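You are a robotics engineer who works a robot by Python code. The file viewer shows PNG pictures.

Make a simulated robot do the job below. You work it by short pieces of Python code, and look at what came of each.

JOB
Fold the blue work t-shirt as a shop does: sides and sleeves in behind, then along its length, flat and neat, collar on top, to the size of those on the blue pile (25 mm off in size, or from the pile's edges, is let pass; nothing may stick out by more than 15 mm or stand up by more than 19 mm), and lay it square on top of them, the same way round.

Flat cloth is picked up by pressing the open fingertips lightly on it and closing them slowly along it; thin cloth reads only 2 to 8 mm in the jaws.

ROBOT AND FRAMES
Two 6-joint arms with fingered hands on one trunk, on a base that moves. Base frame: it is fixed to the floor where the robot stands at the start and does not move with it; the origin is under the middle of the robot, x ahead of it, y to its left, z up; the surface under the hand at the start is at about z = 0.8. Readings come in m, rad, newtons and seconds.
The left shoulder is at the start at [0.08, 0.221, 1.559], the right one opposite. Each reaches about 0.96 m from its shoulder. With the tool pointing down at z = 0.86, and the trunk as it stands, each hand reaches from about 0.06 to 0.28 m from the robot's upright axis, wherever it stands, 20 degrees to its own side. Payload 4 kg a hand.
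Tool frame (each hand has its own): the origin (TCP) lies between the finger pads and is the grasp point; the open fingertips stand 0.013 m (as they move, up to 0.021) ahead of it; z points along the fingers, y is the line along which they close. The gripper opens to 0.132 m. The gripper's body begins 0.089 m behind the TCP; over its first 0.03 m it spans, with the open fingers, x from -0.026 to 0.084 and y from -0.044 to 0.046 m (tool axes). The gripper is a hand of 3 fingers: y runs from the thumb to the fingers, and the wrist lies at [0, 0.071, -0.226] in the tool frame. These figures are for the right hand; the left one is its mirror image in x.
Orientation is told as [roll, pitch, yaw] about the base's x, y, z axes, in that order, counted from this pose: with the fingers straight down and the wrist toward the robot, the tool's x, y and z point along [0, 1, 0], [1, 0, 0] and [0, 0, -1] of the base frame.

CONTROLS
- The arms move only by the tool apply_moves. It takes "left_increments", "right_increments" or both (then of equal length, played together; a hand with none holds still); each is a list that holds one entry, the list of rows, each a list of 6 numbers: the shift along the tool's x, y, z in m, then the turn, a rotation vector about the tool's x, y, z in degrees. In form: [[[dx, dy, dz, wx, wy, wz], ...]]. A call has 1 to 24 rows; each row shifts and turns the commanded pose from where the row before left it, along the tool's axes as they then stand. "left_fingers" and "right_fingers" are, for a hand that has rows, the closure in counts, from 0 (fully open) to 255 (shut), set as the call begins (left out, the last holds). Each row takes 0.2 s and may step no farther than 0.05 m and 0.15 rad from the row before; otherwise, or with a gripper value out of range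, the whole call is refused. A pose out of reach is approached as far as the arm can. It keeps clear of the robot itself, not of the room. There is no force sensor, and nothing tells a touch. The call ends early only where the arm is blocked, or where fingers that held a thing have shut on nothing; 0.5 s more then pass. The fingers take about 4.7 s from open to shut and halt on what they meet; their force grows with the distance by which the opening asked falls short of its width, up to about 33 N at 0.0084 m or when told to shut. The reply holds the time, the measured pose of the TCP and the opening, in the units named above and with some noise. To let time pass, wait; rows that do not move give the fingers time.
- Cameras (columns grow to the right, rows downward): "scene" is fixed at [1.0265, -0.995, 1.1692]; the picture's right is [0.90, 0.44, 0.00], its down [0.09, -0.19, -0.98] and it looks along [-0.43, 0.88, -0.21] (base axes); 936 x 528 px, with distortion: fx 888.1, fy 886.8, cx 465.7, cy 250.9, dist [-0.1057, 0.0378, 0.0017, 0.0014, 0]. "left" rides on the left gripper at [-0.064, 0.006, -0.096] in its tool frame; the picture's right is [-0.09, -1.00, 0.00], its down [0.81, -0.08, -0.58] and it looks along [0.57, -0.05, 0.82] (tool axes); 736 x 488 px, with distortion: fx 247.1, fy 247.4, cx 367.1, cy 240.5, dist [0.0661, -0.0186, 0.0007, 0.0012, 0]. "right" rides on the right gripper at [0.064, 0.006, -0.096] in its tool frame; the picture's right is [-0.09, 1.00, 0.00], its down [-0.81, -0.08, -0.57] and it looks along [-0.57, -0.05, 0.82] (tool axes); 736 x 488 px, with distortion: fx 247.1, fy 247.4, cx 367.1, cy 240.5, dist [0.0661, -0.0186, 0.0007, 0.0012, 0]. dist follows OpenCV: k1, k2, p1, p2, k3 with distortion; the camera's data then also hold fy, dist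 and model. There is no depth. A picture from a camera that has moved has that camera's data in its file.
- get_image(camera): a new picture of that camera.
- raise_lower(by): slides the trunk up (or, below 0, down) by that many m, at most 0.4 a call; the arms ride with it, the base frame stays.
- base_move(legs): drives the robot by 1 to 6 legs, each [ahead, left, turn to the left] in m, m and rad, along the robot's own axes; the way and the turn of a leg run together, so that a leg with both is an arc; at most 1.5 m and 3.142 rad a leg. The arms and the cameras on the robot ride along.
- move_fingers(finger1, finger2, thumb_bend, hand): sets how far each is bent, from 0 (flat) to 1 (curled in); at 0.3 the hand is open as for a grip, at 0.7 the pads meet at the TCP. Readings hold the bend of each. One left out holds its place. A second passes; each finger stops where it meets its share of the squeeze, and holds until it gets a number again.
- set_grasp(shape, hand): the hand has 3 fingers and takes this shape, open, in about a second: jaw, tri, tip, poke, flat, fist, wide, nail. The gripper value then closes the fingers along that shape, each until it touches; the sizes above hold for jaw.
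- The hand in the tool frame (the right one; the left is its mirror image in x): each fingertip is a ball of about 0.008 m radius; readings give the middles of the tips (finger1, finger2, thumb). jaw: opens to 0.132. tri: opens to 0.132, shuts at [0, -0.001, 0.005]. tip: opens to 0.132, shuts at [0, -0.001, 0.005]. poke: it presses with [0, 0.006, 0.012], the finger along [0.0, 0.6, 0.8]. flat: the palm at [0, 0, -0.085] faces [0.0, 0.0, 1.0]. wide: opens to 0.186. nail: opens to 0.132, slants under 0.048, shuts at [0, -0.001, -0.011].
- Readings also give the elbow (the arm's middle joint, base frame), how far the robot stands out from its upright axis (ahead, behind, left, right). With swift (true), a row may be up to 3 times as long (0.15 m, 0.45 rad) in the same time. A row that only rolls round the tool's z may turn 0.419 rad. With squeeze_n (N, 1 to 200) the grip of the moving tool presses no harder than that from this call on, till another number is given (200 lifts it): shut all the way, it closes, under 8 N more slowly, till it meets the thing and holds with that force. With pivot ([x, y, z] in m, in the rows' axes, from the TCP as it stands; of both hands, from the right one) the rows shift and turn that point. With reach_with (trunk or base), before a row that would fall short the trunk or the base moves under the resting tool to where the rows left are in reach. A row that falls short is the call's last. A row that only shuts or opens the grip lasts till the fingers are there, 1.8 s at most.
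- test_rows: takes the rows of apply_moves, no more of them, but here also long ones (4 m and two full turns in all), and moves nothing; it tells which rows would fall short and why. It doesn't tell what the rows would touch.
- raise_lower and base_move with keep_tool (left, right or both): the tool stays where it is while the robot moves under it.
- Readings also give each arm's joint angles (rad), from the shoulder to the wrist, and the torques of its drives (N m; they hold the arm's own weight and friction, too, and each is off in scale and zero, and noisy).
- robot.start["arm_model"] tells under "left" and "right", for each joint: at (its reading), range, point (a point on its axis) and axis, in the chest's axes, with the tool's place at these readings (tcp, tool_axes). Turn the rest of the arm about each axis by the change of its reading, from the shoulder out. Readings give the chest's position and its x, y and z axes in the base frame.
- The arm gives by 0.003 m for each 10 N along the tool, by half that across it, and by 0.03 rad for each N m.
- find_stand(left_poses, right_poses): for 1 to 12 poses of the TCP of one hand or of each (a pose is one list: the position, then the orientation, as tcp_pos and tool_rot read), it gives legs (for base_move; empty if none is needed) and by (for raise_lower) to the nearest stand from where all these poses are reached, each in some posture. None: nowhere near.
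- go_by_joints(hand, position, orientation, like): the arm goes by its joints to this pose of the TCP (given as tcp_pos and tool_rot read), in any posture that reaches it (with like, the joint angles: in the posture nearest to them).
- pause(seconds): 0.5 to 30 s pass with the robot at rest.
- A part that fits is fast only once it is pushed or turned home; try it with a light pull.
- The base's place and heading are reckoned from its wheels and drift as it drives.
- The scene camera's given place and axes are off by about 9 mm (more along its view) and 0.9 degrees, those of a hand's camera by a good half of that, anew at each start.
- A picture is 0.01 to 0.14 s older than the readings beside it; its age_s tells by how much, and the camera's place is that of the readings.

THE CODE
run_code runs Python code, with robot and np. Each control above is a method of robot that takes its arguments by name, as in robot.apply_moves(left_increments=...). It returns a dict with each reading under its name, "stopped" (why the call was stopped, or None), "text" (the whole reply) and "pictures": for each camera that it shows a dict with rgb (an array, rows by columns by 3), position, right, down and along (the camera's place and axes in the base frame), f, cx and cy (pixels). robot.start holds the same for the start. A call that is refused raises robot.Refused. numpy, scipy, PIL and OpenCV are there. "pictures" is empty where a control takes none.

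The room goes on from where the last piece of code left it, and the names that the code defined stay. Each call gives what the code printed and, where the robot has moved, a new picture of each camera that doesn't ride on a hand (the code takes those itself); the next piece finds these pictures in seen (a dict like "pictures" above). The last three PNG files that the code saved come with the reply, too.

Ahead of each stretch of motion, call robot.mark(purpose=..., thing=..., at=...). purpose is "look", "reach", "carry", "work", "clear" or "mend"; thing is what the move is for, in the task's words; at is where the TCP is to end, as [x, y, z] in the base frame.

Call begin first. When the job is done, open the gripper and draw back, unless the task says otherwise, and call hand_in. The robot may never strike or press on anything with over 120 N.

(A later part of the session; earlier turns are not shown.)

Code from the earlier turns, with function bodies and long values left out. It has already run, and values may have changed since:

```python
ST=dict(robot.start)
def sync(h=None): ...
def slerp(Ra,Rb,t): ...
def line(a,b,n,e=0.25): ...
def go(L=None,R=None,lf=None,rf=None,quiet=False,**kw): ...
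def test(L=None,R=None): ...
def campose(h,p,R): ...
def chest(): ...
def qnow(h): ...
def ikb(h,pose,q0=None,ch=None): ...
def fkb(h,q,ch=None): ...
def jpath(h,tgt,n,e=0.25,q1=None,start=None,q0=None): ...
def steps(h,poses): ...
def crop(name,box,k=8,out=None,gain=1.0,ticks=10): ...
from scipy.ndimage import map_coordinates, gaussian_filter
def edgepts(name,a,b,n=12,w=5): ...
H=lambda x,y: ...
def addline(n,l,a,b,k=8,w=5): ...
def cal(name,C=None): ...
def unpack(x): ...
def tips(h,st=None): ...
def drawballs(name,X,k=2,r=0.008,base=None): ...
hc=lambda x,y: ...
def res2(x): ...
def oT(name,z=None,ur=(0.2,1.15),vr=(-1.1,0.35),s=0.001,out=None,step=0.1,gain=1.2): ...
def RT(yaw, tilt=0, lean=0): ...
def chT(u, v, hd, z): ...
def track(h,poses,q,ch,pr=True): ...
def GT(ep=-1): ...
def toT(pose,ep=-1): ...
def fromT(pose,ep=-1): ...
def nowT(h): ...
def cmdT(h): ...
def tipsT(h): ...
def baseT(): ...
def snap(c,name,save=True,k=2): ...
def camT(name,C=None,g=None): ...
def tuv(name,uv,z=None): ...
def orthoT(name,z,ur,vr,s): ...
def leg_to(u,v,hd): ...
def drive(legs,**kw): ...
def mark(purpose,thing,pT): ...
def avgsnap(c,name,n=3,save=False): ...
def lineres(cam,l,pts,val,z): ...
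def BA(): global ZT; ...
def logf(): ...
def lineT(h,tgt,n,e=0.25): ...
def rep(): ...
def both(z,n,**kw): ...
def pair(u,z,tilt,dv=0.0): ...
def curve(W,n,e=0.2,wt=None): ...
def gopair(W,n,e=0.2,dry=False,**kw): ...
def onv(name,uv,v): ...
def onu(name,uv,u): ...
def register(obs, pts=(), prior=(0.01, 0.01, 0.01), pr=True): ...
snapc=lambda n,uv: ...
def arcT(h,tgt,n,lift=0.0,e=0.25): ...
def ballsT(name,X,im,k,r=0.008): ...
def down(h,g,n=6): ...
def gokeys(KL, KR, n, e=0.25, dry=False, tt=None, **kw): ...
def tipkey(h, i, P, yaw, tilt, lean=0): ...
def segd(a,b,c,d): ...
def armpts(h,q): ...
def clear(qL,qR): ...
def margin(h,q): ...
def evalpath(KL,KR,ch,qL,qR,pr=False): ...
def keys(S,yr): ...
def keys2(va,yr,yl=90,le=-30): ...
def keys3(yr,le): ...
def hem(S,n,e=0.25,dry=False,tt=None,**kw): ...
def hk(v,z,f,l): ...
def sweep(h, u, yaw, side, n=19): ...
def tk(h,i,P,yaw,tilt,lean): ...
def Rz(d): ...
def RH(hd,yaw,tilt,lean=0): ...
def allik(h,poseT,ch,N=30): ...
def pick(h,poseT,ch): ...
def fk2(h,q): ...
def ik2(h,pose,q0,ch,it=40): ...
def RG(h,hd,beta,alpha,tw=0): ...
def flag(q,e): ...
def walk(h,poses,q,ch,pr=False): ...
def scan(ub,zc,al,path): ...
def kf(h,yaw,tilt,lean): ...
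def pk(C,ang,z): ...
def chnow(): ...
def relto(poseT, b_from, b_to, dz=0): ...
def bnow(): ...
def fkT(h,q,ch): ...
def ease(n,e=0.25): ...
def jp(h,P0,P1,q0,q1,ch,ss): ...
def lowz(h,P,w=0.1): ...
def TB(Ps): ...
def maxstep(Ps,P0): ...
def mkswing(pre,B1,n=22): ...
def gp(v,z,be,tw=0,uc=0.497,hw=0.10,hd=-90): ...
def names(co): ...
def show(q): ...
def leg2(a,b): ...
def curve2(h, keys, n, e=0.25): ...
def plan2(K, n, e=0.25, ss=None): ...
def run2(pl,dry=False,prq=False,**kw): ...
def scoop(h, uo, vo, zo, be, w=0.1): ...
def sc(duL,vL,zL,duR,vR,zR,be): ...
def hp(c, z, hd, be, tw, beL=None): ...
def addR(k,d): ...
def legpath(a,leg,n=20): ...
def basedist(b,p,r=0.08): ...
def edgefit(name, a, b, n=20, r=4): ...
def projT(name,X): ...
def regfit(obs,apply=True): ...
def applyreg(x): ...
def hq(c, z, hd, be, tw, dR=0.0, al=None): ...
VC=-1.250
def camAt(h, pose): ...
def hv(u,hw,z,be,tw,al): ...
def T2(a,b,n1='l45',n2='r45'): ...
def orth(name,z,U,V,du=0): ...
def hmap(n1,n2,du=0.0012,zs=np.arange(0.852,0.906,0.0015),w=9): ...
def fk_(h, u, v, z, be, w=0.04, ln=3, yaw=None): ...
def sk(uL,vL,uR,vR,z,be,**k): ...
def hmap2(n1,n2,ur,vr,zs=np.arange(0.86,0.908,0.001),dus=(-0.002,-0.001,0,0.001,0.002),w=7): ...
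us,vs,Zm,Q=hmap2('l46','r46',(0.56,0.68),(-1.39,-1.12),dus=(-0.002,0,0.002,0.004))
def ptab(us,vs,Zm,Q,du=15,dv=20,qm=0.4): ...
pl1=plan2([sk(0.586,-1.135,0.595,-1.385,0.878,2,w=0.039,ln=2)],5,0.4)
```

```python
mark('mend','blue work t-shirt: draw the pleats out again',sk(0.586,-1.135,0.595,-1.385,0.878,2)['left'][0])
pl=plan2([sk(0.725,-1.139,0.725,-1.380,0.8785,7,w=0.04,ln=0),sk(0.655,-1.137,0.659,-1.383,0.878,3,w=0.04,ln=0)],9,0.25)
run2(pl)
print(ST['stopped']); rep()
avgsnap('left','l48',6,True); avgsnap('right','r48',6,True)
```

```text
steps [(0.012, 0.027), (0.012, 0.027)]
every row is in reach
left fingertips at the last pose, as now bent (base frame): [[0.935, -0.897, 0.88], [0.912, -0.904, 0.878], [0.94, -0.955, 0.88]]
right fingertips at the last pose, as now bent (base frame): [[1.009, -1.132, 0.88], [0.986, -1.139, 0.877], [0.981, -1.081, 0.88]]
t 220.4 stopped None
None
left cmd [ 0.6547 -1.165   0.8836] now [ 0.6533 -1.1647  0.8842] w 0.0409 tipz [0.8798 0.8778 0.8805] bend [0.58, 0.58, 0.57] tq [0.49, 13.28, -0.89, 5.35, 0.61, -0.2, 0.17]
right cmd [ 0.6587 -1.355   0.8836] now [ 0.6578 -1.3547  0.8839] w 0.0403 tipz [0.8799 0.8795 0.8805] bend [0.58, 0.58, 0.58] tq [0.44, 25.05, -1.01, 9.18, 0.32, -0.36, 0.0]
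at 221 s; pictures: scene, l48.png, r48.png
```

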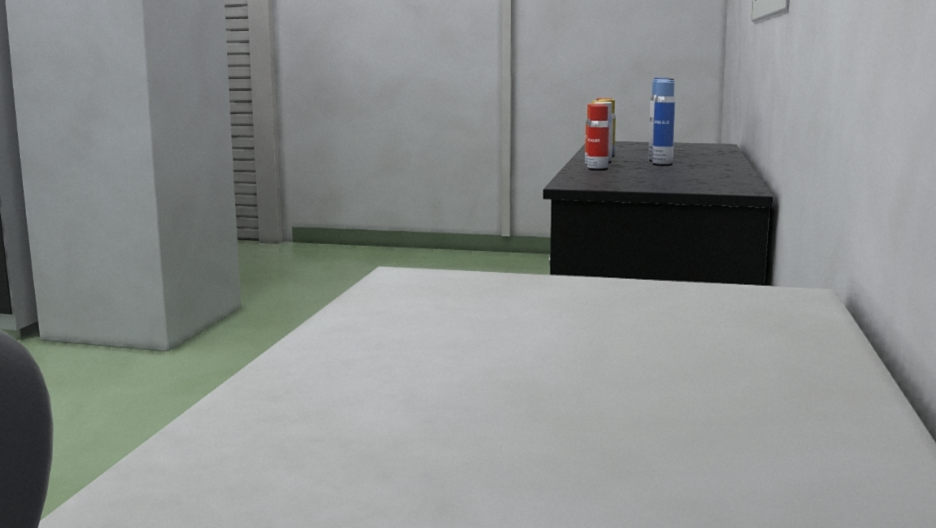

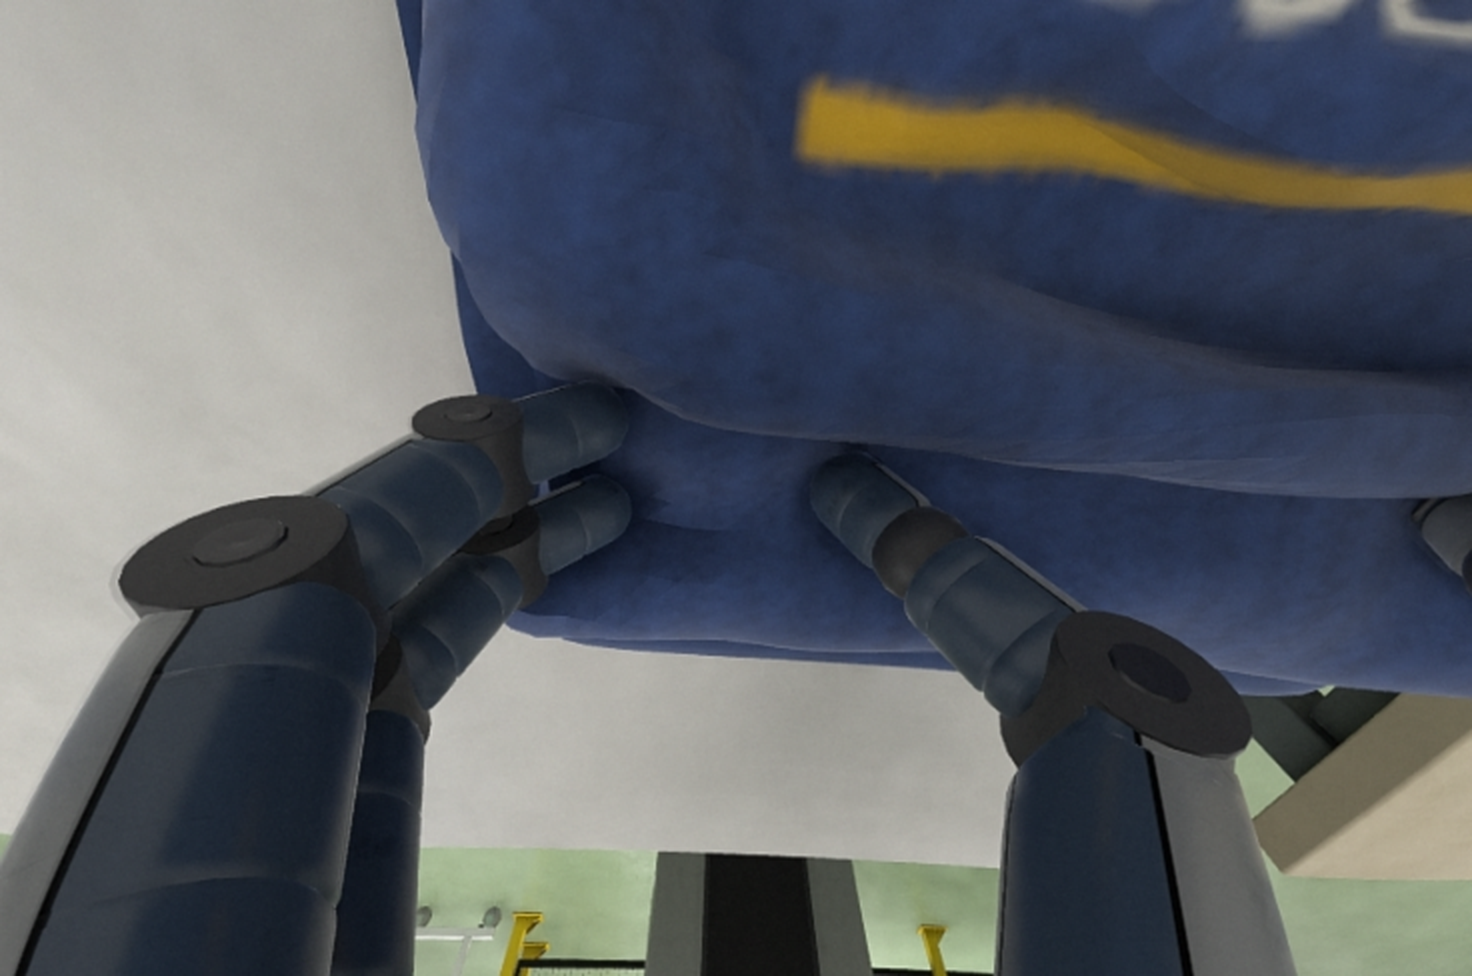

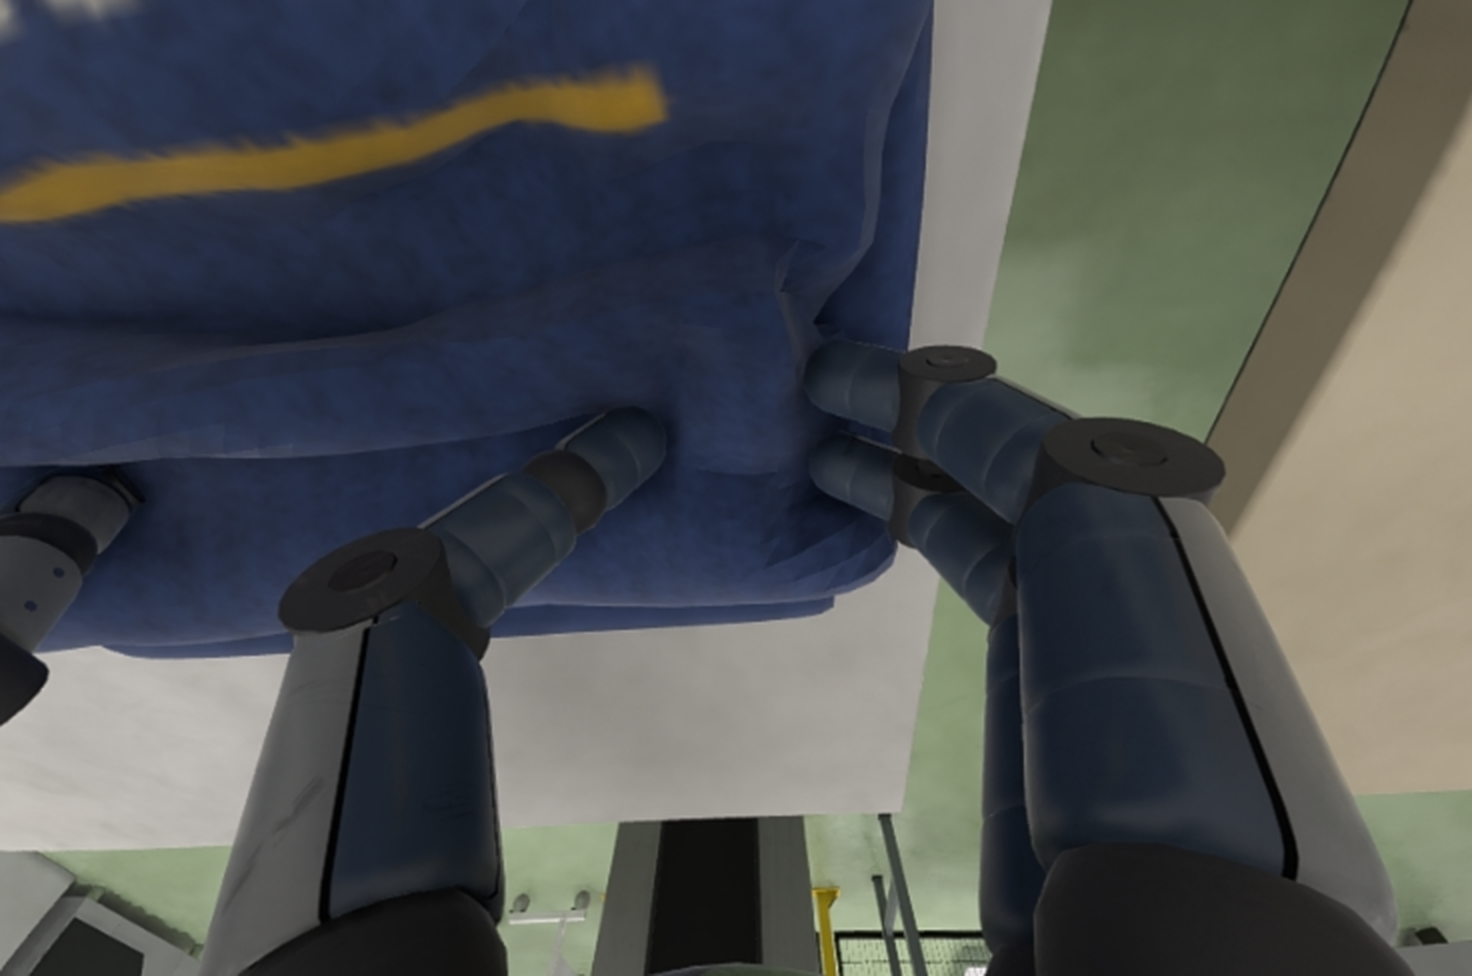

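```python
print('fold',tuv('l48',[H(560,636),H(880,650),H(1400,692)],0.885)[:,:2].round(4).tolist(),tuv('r48',[H(80,647),H(600,604),H(830,595)],0.885)[:,:2].round(4).tolist())
pl=plan2([sk(0.597,-1.135,0.604,-1.385,0.878,2,w=0.04,ln=0)],8,0.3)
run2(pl)
print(ST['stopped']); rep()
avgsnap('left','l49',6,True); avgsnap('right','r49',6,True)
print('fold',tuv('l49',[H(700,520)],0.885))
```

```text
fold [[0.6067, -1.1285], [0.6077, -1.2101], [0.6052, -1.3482]] [[0.6085, -1.1623], [0.6097, -1.3111], [0.6074, -1.3747]]
steps [(0.009, 0.003), (0.009, 0.003)]
every row is in reach
left fingertips at the last pose, as now bent (base frame): [[0.879, -0.912, 0.878], [0.856, -0.918, 0.878], [0.884, -0.97, 0.881]]
right fingertips at the last pose, as now bent (base frame): [[0.956, -1.146, 0.88], [0.933, -1.153, 0.879], [0.93, -1.102, 0.881]]
t 222.8 stopped None
None
left cmd [ 0.5968 -1.163   0.8834] now [ 0.5958 -1.1627  0.8845] w 0.0418 tipz [0.8799 0.8782 0.8809] bend [0.58, 0.58, 0.57] tq [0.1, 10.41, -0.99, 5.23, 0.7, -0.23, 0.23]
right cmd [ 0.6038 -1.357   0.8834] now [ 0.6036 -1.3563  0.8839] w 0.0338 tipz [0.8788 0.8776 0.8801] bend [0.61, 0.6, 0.59] tq [-0.04, 21.06, -0.49, 8.84, 0.36, -0.28, 0.01]
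fold [[ 0.5872 -1.1596  0.885 ]]
at 223 s; pictures: scene, l49.png, r49.png
```

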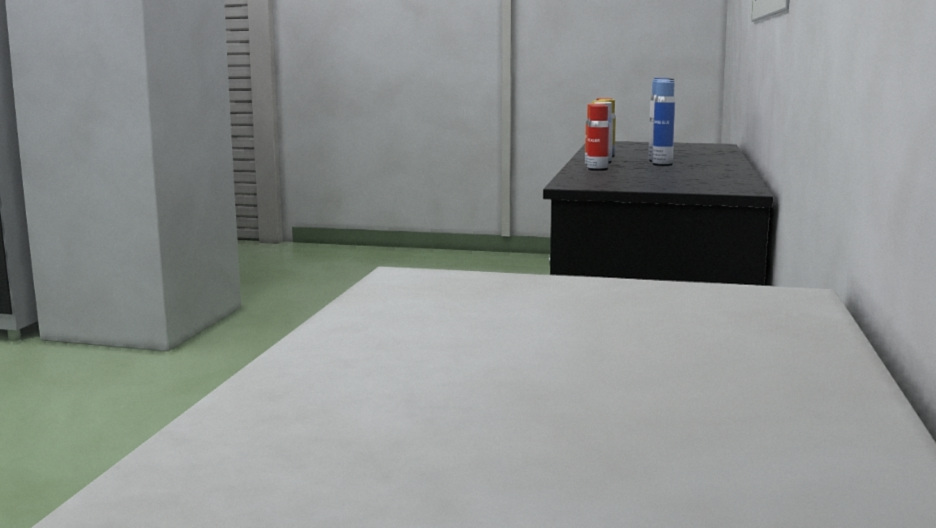

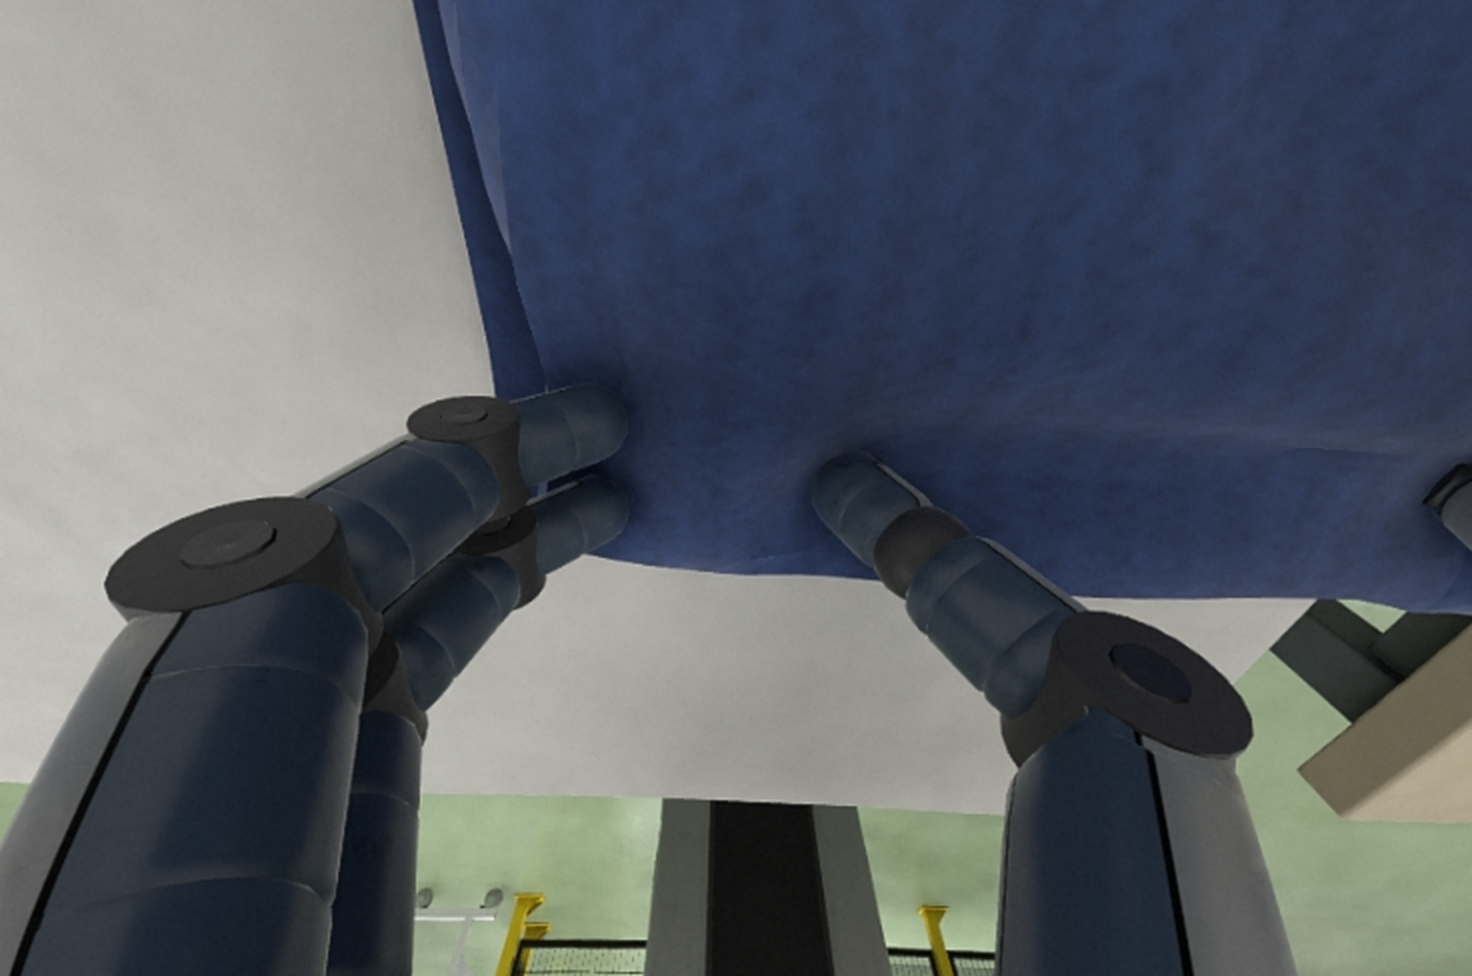

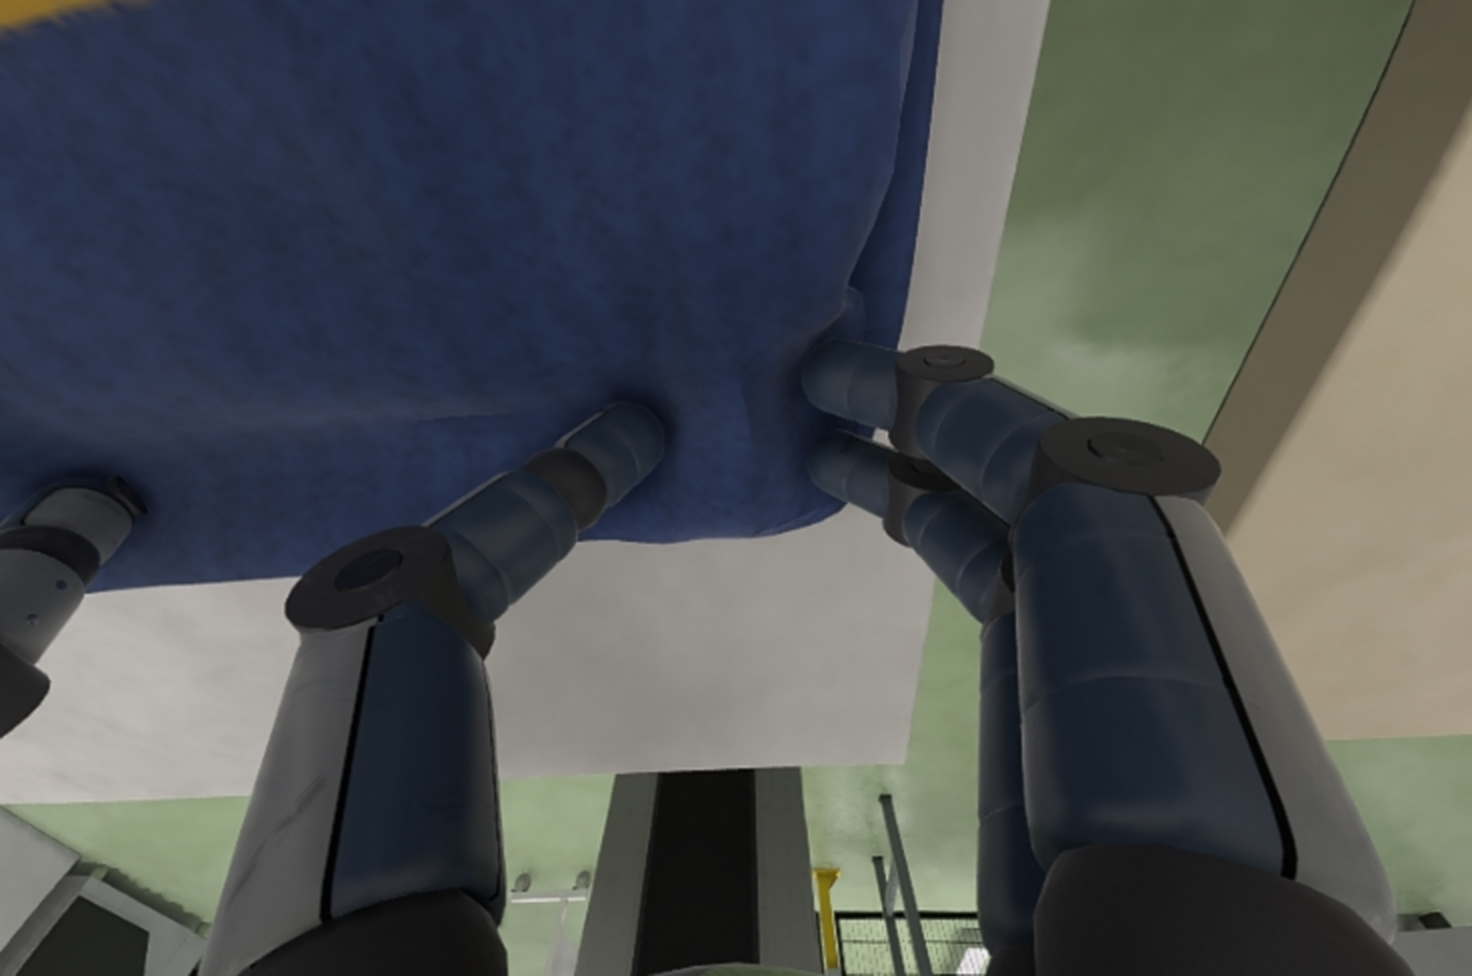

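```python
for z in (0.848,0.868,0.878):
    print(z,tuv('l49',[H(620,560),H(750,574),H(1150,597),H(1320,599),H(1450,612)],z)[:,:2].round(4).tolist(),tuv('r49',[H(100,592),H(280,577),H(660,542),H(800,526)],z)[:,:2].round(4).tolist())
print('line',tuv('r49',[H(40,18)],0.88),'before',tuv('r46',[H(0,80),H(200,33)],0.88))
print('left edge',tuv('l49',[H(462,5),H(500,150),H(545,360)],0.88)[:,:2].round(4).tolist(),'right edge',tuv('r49',[H(915,5),H(895,160),H(855,280)],0.88)[:,:2].round(4).tolist())
crop('l49',(200,170,736,330),2.7 and 3,out='c1.png',gain=2.0)
crop('r49',(0,130,500,330),3,out='c2.png',gain=2.4)
```

```text
0.848 [[0.5418, -1.134], [0.5388, -1.177], [0.5403, -1.3119], [0.5444, -1.3666], [0.5423, -1.4143]] [[0.5412, -1.1147], [0.5419, -1.1829], [0.5449, -1.3222], [0.5477, -1.3718]]
0.868 [[0.5595, -1.1383], [0.557, -1.1743], [0.5582, -1.2876], [0.5617, -1.3334], [0.5599, -1.3735]] [[0.5585, -1.1515], [0.5591, -1.2095], [0.5617, -1.328], [0.5641, -1.3702]]
0.878 [[0.5683, -1.1404], [0.5661, -1.173], [0.5672, -1.2754], [0.5704, -1.3169], [0.5687, -1.3531]] [[0.5671, -1.1699], [0.5677, -1.2228], [0.57, -1.331], [0.5722, -1.3694]]
line [[ 0.6824 -1.2574  0.88  ]] before [[ 0.6762 -1.1901  0.88  ]
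 [ 0.6776 -1.2451  0.88  ]]
left edge [[0.6661, -1.1239], [0.6506, -1.126], [0.6186, -1.1286]] right edge [[0.6705, -1.388], [0.652, -1.3869], [0.6337, -1.3812]]
at 223 s; pictures: c1.png, c2.png
```

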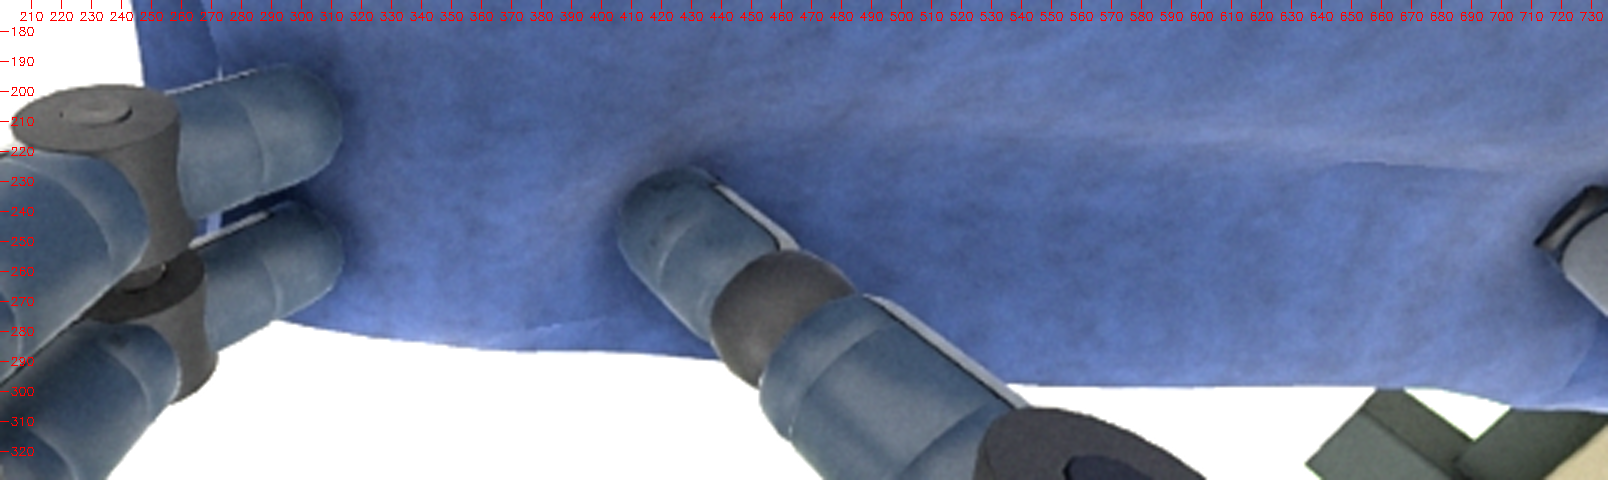

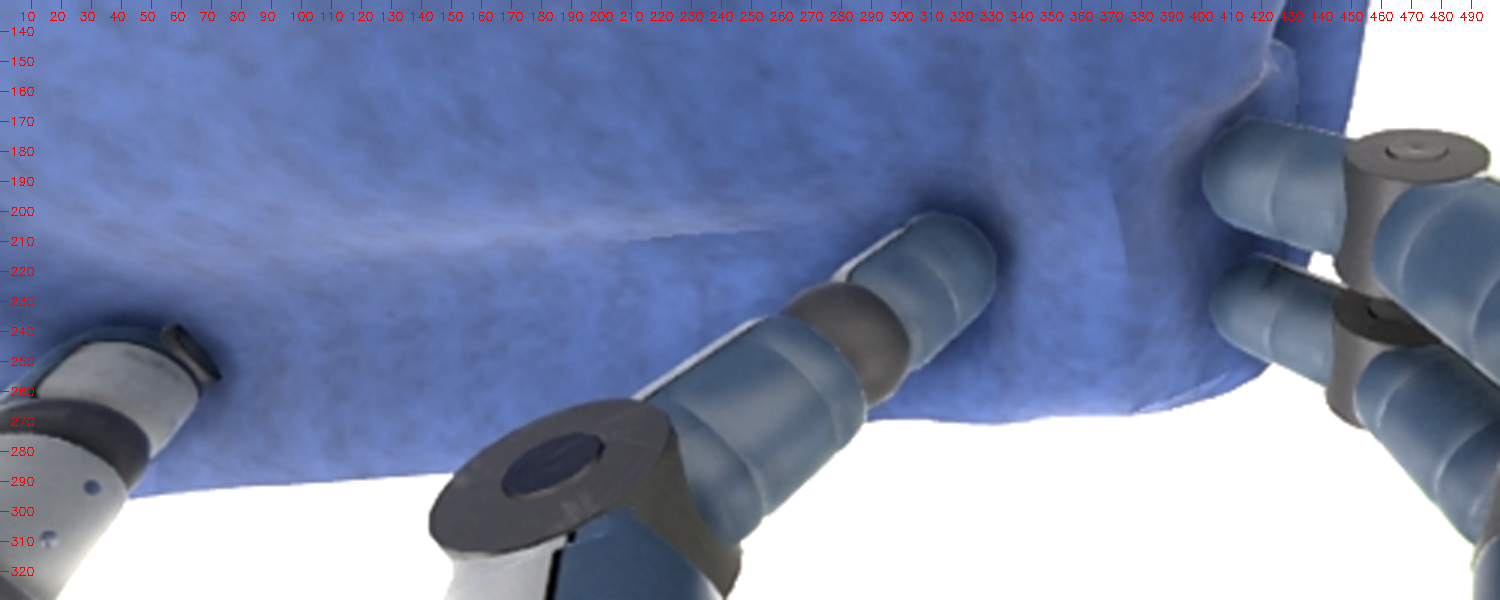

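```python
up={h:(cmdT(h)[0]+np.array([0,(0.002 if h=='left' else -0.004),0.04]),cmdT(h)[1]) for h in ('left','right')}
mid={'left':(np.array([0.665,-1.135,0.99]),RG('left',0,12,10,55)),'right':(np.array([0.67,-1.375,0.99]),RG('right',0,12,10,55))}
pl=plan2([up,mid,hv(0.745,0.14,1.045,18,23,20)],16,0.2)
mark('clear','blue work t-shirt: draw back and check it',(0.745,VC,1.045))
run2(pl,lf=0,rf=0)
print(ST['stopped']); rep()
avgsnap('left','l50',12,True); avgsnap('right','r50',12,True)
```

```text
steps [(0.019, 0.101), (0.019, 0.101)]
every row is in reach
left fingertips at the last pose, as now bent (base frame): [[0.979, -0.835, 1.031], [0.975, -0.859, 1.035], [1.031, -0.854, 1.05]]
right fingertips at the last pose, as now bent (base frame): [[1.073, -1.139, 1.032], [1.056, -1.123, 1.036], [1.101, -1.1, 1.049]]
t 226.7 stopped None
None
left cmd [ 0.745 -1.11   1.045] now [ 0.7446 -1.1106  1.0456] w 0.132 tipz [1.0174 1.0227 1.0627] bend [0.3, 0.3, 0.26] tq [0.02, 15.63, -0.9, 5.5, 0.61, 0.89, 0.2]
right cmd [ 0.745 -1.39   1.045] now [ 0.7444 -1.3896  1.0448] w 0.1311 tipz [1.0174 1.0217 1.0623] bend [0.3, 0.3, 0.3] tq [0.0, 29.2, -0.85, 9.08, 0.21, 1.05, -0.17]
at 227 s; pictures: scene, l50.png, r50.png
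```

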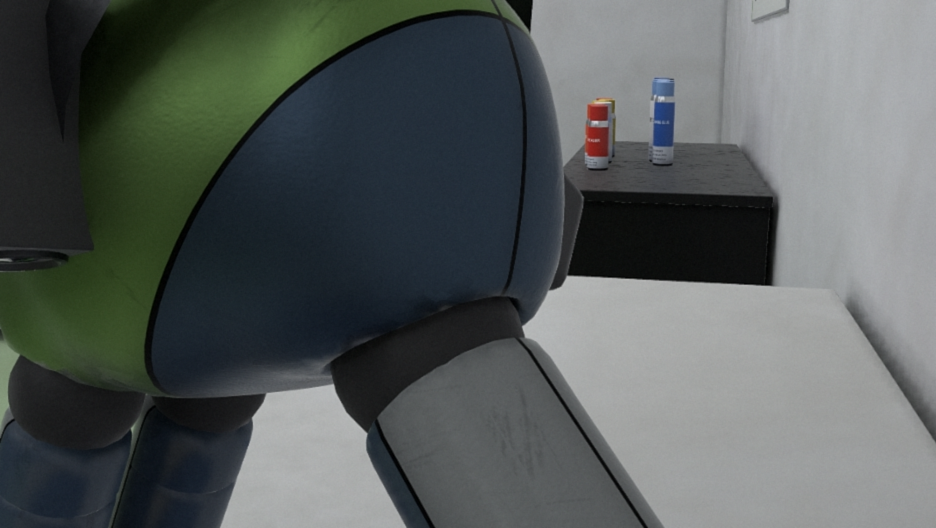

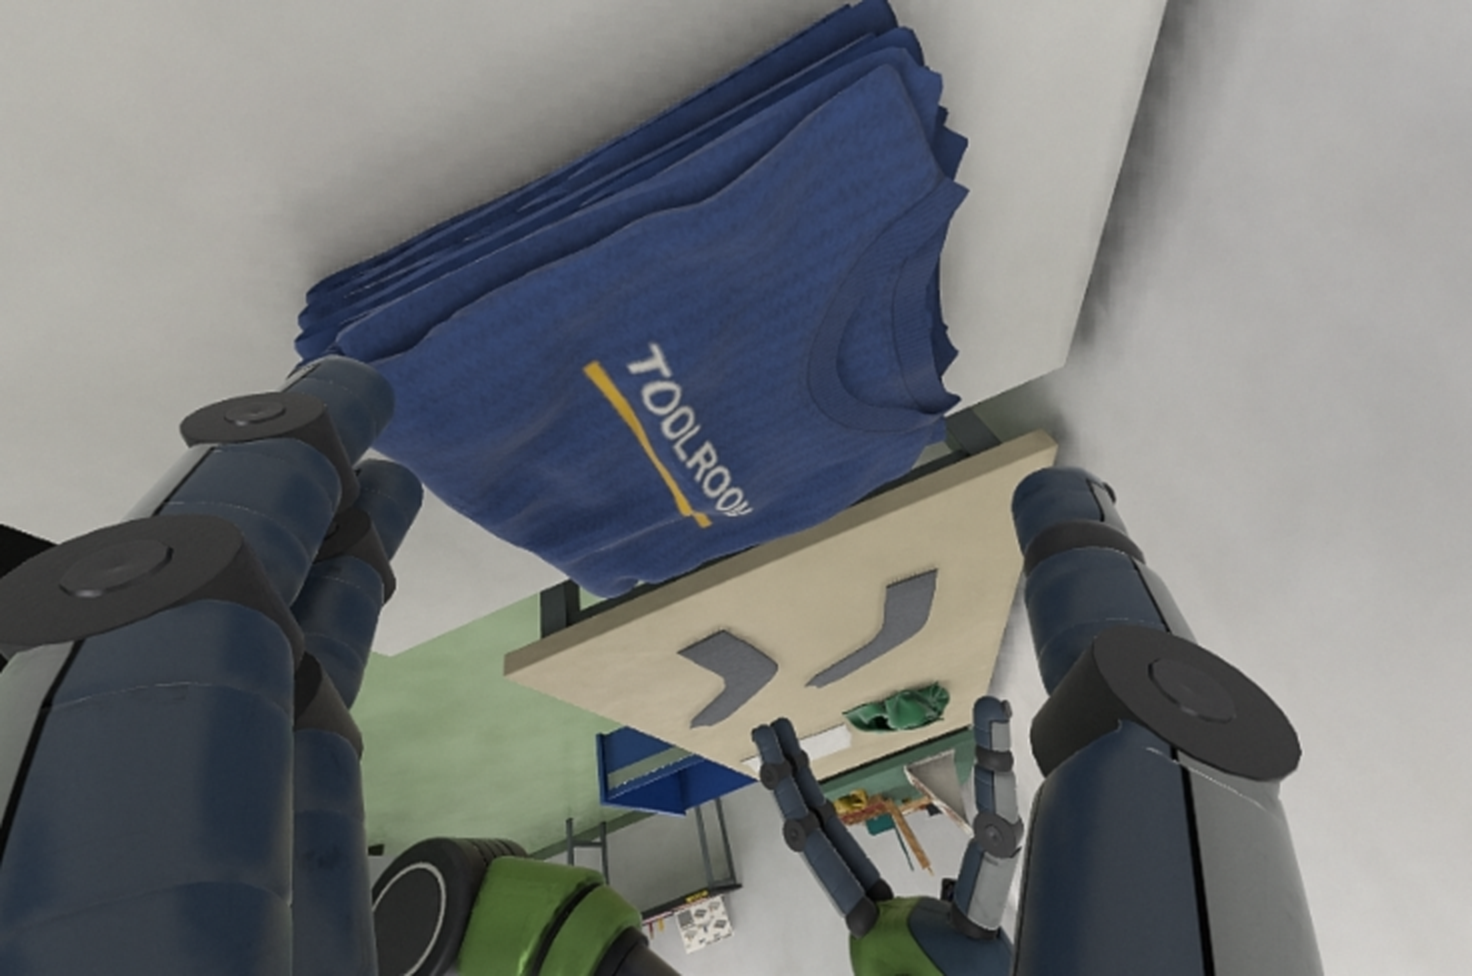

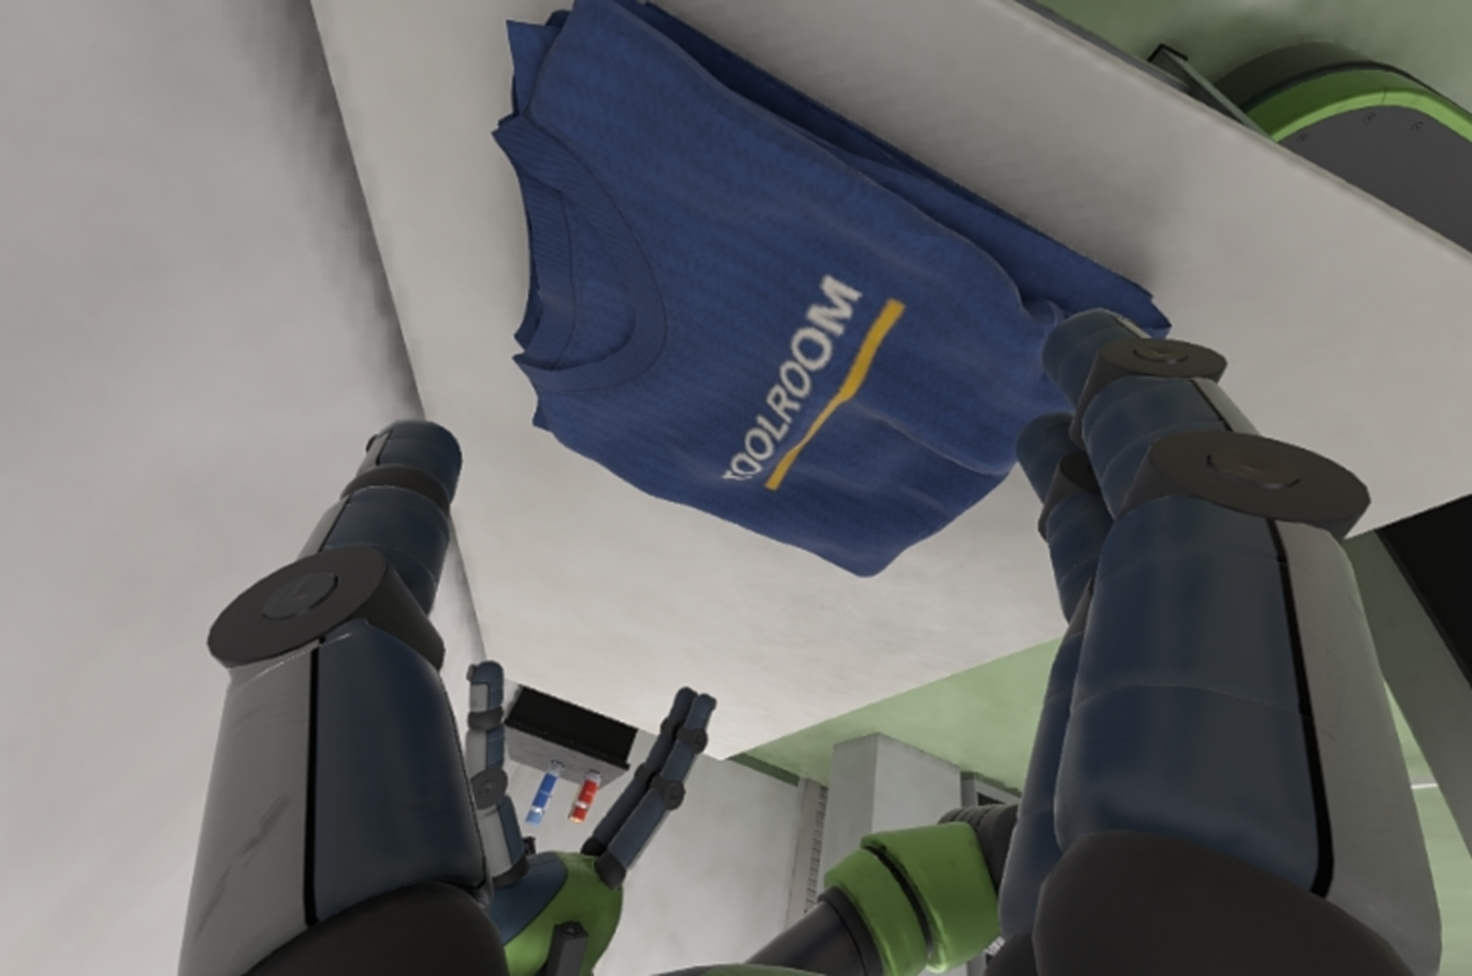

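```python
T=lambda a,b:T2(a,b,'l50','r50')
print('line L',T((590,366),(770,488)),'line R',T((709,525),(898,302)))
print('tip L',T((969,191),(512,357)),'tip R',T((961,399),(492,133)))
oT('l50',0.875,(0.5,0.97),(-1.45,-1.05),0.0004,out='o1.png',step=0.02,gain=1.7)
oT('r50',0.875,(0.5,0.97),(-1.45,-1.05),0.0004,out='o2.png',step=0.02,gain=1.9)
us,vs,Zm,Q=hmap2('l50','r50',(0.55,0.91),(-1.41,-1.11),zs=np.arange(0.86,0.912,0.001),dus=(0.001,0.0025,0.004),w=6)
ptab(us,vs,Zm,Q,du=15,dv=15,qm=0.45)
```

```text
line L ([0.6898, -1.176, 0.8793], 0.7) line R ([0.6908, -1.3496, 0.879], 1.5)
tip L ([0.9031, -1.1851, 0.8721], 1.3) tip R ([0.9026, -1.3336, 0.8768], 1.4)
score 0.60390806 du 0.001
       -1.11 -1.12 -1.14 -1.15 -1.17 -1.18 -1.20 -1.21 -1.23 -1.24 -1.26 -1.27 -1.29 -1.30 -1.32 -1.33 -1.35 -1.36 -1.38 -1.39
0.910     29     .     .     6     6    18     6     6     6    15     .     .     .     .    21     .     .     .     .     .
0.895      .     .     .     .     .    18     6     6     6    17    58     .     .     .    20    21     .     .     .     .
0.880      .     .     .     .     .    11     .     .     6    18    58     .    11     .    19     .     .     .     .     .
0.865      .     .     .     .     .     .     .     .    19    20    57    17    16    18     .     7    25    10     .    22
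0.850     21     .     .    23    23    22     .     .     .    15     .    20    19    20     6    22     .    24     .    21
0.835      9     .    43    24    23     .    21    19    18    20    14     .     .     .    23    23    18     .     .    18
0.820     24     .     .    25    24    24    24    22    18    19    20    20     .    24    24    25    12     6     .     .
0.805      .     .     .     .     .    24    24    24    23    23    21    22    23    24    24    25    19     .     .     .
0.790     19     .     .     .     .    25    25    25    24    24    23    23    23    24    24    24     .    54     .     .
0.775      8     8     .     .     .    27    25    24    24    25    25    25    25    24    24    24     .     .     .     .
0.760      .     8     .    58     .     .     .    25    24    31    26    27    26    25    24    24    24     .     .     .
0.745     30    14     .     .    33    37    48    48    31    24    25    26    27    35    35     .    25     .    45     .
0.730     26    29    45     .    34    23    39    23    21    10    52    32    33    36    36    14    30    16    45     .
0.715     29    29     .     .     .    22    39    50    49     .     .     .     .     .     .    14     .     .     .    27
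0.700     28    28    42     .    25    29    37    26     9    38    39    40    41    28    28    31    26     .    32    26
0.685     23    28     .     .    25    25    23    26    29    31    33    35    37    36    32    26    25     .    31    26
0.670     28    28    43     .     .    20    22    11    26    24    24    34    45     6     .     .     .     .     .    49
0.655     23    28     .     .     .     .     .    38    28     .    25    18    45    45    27    15     .     .     .    26
0.640     22    28     .     .    43     .    26     .    28    26    26    19     .    35    28    16     .     .     .    27
0.625     17    29     .     .    44     .    13    25    24    24    56     .    47     .     .     .     .     .     .    27
0.610      .     .     .    50    43     .    58    25     .    35    20     .    44     .     .     .     .     .    26    27
0.595      .     .     .     .     .    25    58    58    50    36     .     .     .     .     .     .     .     .    27    31
0.580      .     .     .     .     .     .    35    35    32    32    27     .     .     .     .     .     .     .     .    49
0.565      .     .     .     .     .     .     .    28    28    21    25    23     .     .     .     .     .     .    56    33
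at 227 s; pictures: o1.png, o2.png
```

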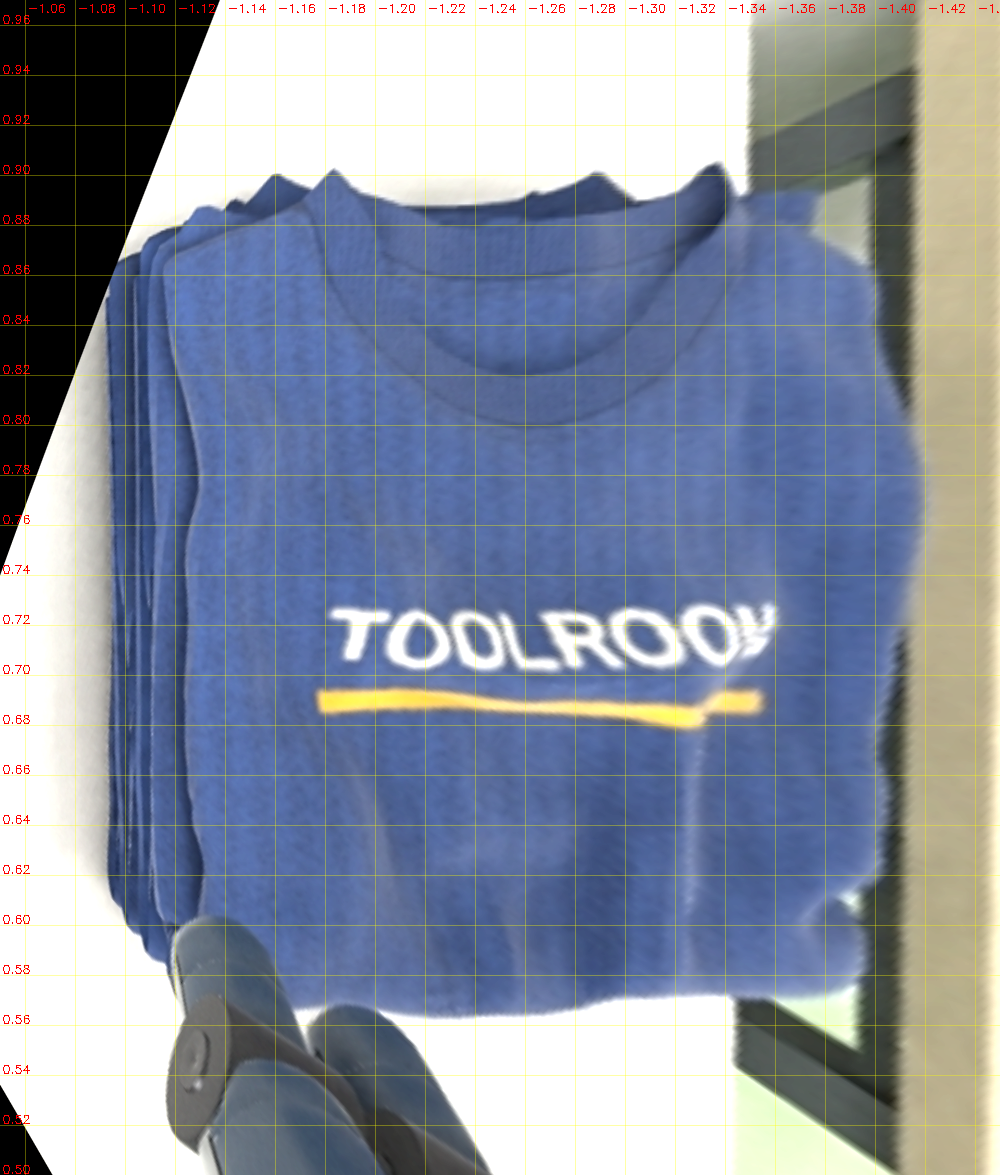

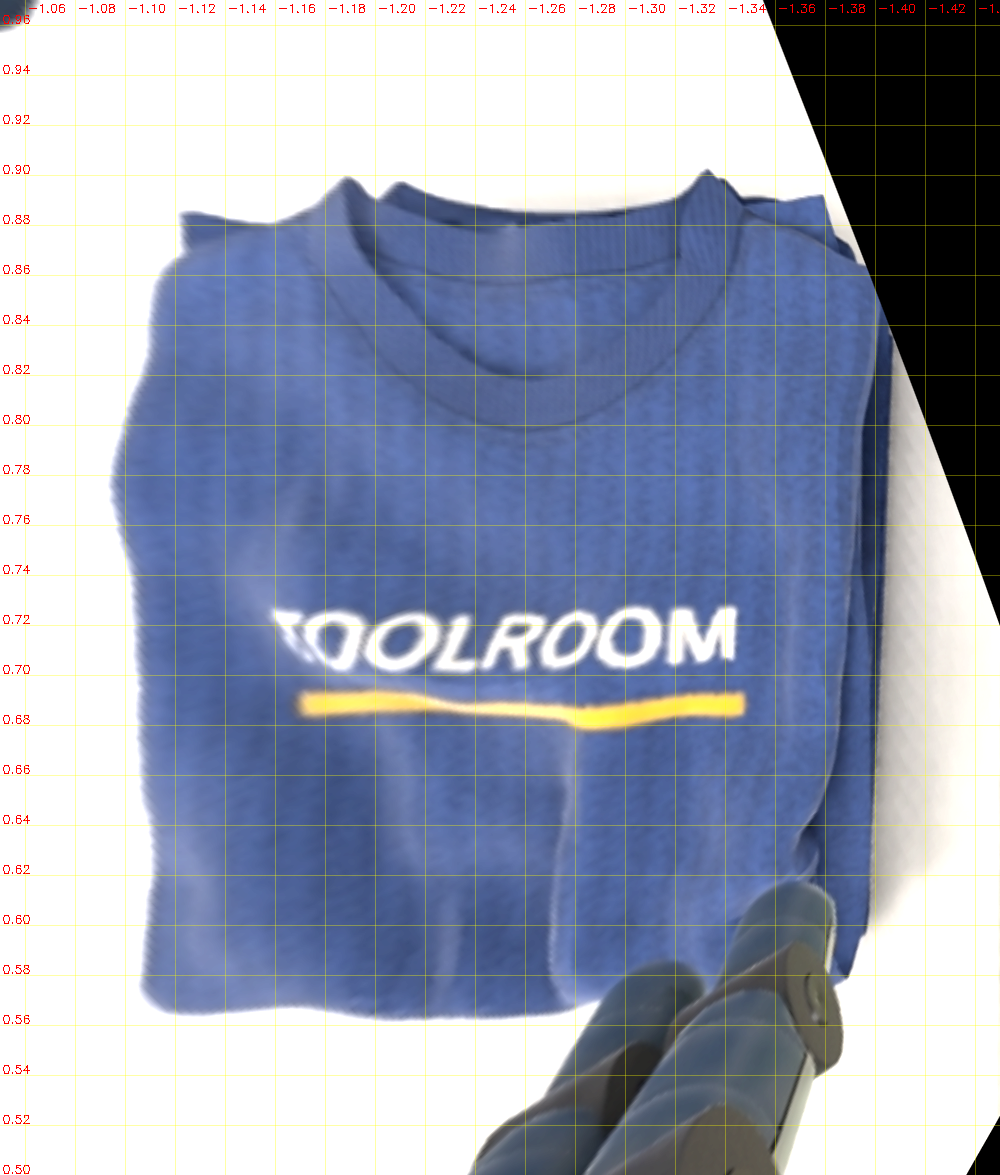

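```python
def dab(h,u,v,z,be,tw=23,al=18,w=0.132):
    # lowest fingertip's middle at height z; u,v is the middle between the two fingertips
    R=RG(h,0,be,al,tw); m=R@np.array([0,w/2+0.008,0.005]); low=min((R@np.array([x,w/2+0.008,0.005]))[2] for x in (-0.012,0.012))
    return (np.array([u-m[0],v-m[1],z-low]),R)
def dk(uL,vL,uR,vR,z,be,**k): return {'left':dab('left',uL,vL,z,be,**k),'right':dab('right',uR,vR,z,be,**k)}
KA=[dk(0.635,-1.135,0.64,-1.365,0.95,22),dk(0.622,-1.156,0.625,-1.346,0.905,24),dk(0.622,-1.157,0.625,-1.345,0.8785,24)]
plA=plan2(KA,9,0.3)
print([ (plA[h][-1][0]+plA[h][-1][1]@np.array([x,y,0.005])).round(4).tolist() for h in ('left','right') for x,y in ((-.012,.074),(.012,.074),(0,-.075))])
mark('mend','blue work t-shirt: spread the ridge out',plA['left'][-1][0])
if run2(plA,prq=True):
    rep()
    avgsnap('left','l51',4,False); avgsnap('right','r51',4,False)
    plB=plan2([dk(0.622,-1.146,0.625,-1.365,0.8785,24)],5,0.35)
    run2(plB); rep()
    avgsnap('left','l52',4,True); avgsnap('right','r52',4,True)
```

```text
[[0.6276, -1.1465, 0.8785], [0.6164, -1.1675, 0.8816], [0.7473, -1.2152, 0.9359], [0.6194, -1.3345, 0.8816], [0.6306, -1.3555, 0.8785], [0.7503, -1.2868, 0.9359]]
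steps [(0.026, 0.023), (0.026, 0.023)]
[ 0.74  -1.115  1.041]  0.05  0.56  1.74  0.55 -1.42  2.91   | [ 0.741 -1.385  1.041]  0.00  0.56  1.72  0.53 -1.40  2.93  
[ 0.73  -1.125  1.031]  0.02  0.51  1.78  0.53 -1.40  2.91   | [ 0.733 -1.375  1.031] -0.02  0.52  1.76  0.51 -1.38  2.93  
[ 0.717 -1.138  1.016] -0.01  0.45  1.83  0.50 -1.36  2.91   | [ 0.721 -1.361  1.016] -0.05  0.47  1.80  0.48 -1.34  2.93  
[ 0.706 -1.151  0.999] -0.04  0.39  1.87  0.48 -1.31  2.91   | [ 0.711 -1.348  0.999] -0.08  0.41  1.83  0.45 -1.28  2.93  
[ 0.696 -1.163  0.981] -0.07  0.33  1.89  0.45 -1.25  2.90   | [ 0.701 -1.337  0.981] -0.11  0.35  1.85  0.42 -1.23  2.92  
[ 0.687 -1.176  0.96 ] -0.10  0.28  1.90  0.43 -1.18  2.90   | [ 0.691 -1.325  0.96 ] -0.14  0.29  1.87  0.41 -1.16  2.92  
[ 0.683 -1.184  0.938] -0.12  0.23  1.88  0.43 -1.11  2.88   | [ 0.686 -1.318  0.938] -0.16  0.25  1.85  0.40 -1.09  2.90  
[ 0.683 -1.184  0.921] -0.12  0.21  1.85  0.44 -1.06  2.86   | [ 0.686 -1.318  0.921] -0.16  0.23  1.82  0.41 -1.04  2.88  
[ 0.683 -1.184  0.912] -0.12  0.20  1.83  0.44 -1.04  2.84   | [ 0.686 -1.318  0.912] -0.16  0.22  1.81  0.42 -1.02  2.87  
every row is in reach
left fingertips at the last pose, as now bent (base frame): [[0.901, -0.917, 0.879], [0.896, -0.941, 0.882], [1.034, -0.95, 0.937]]
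right fingertips at the last pose, as now bent (base frame): [[0.962, -1.117, 0.879], [0.946, -1.1, 0.882], [1.058, -1.017, 0.938]]
t 229.0 stopped None
left cmd [ 0.6828 -1.1845  0.9124] now [ 0.6815 -1.1846  0.9134] w 0.132 tipz [0.8795 0.8829 0.9374] bend [0.3, 0.3, 0.26] tq [-0.08, 10.06, -1.27, 5.96, 0.52, 0.43, 0.22]
right cmd [ 0.6858 -1.3175  0.9124] now [ 0.6848 -1.3169  0.9127] w 0.1311 tipz [0.8795 0.8818 0.9375] bend [0.3, 0.3, 0.3] tq [-0.61, 21.46, -0.58, 10.09, 0.14, 0.96, -0.15]
steps [(0.003, 0.0), (0.005, 0.0)]
every row is in reach
left fingertips at the last pose, as now bent (base frame): [[0.897, -0.907, 0.879], [0.893, -0.93, 0.882], [1.031, -0.939, 0.937]]
right fingertips at the last pose, as now bent (base frame): [[0.968, -1.136, 0.879], [0.951, -1.119, 0.882], [1.064, -1.036, 0.938]]
t 230.4 stopped None
left cmd [ 0.6828 -1.1735  0.9124] now [ 0.6815 -1.1735  0.9132] w 0.132 tipz [0.8791 0.8825 0.9374] bend [0.3, 0.3, 0.26] tq [1.13, 10.42, -0.74, 6.26, 0.57, 0.72, 0.08]
right cmd [ 0.6858 -1.3375  0.9124] now [ 0.685  -1.3361  0.9125] w 0.1312 tipz [0.8793 0.8816 0.9373] bend [0.3, 0.3, 0.3] tq [-0.48, 21.43, -0.94, 11.0, 0.17, 0.9, -0.02]
at 231 s; pictures: scene, l52.png, r52.png
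```

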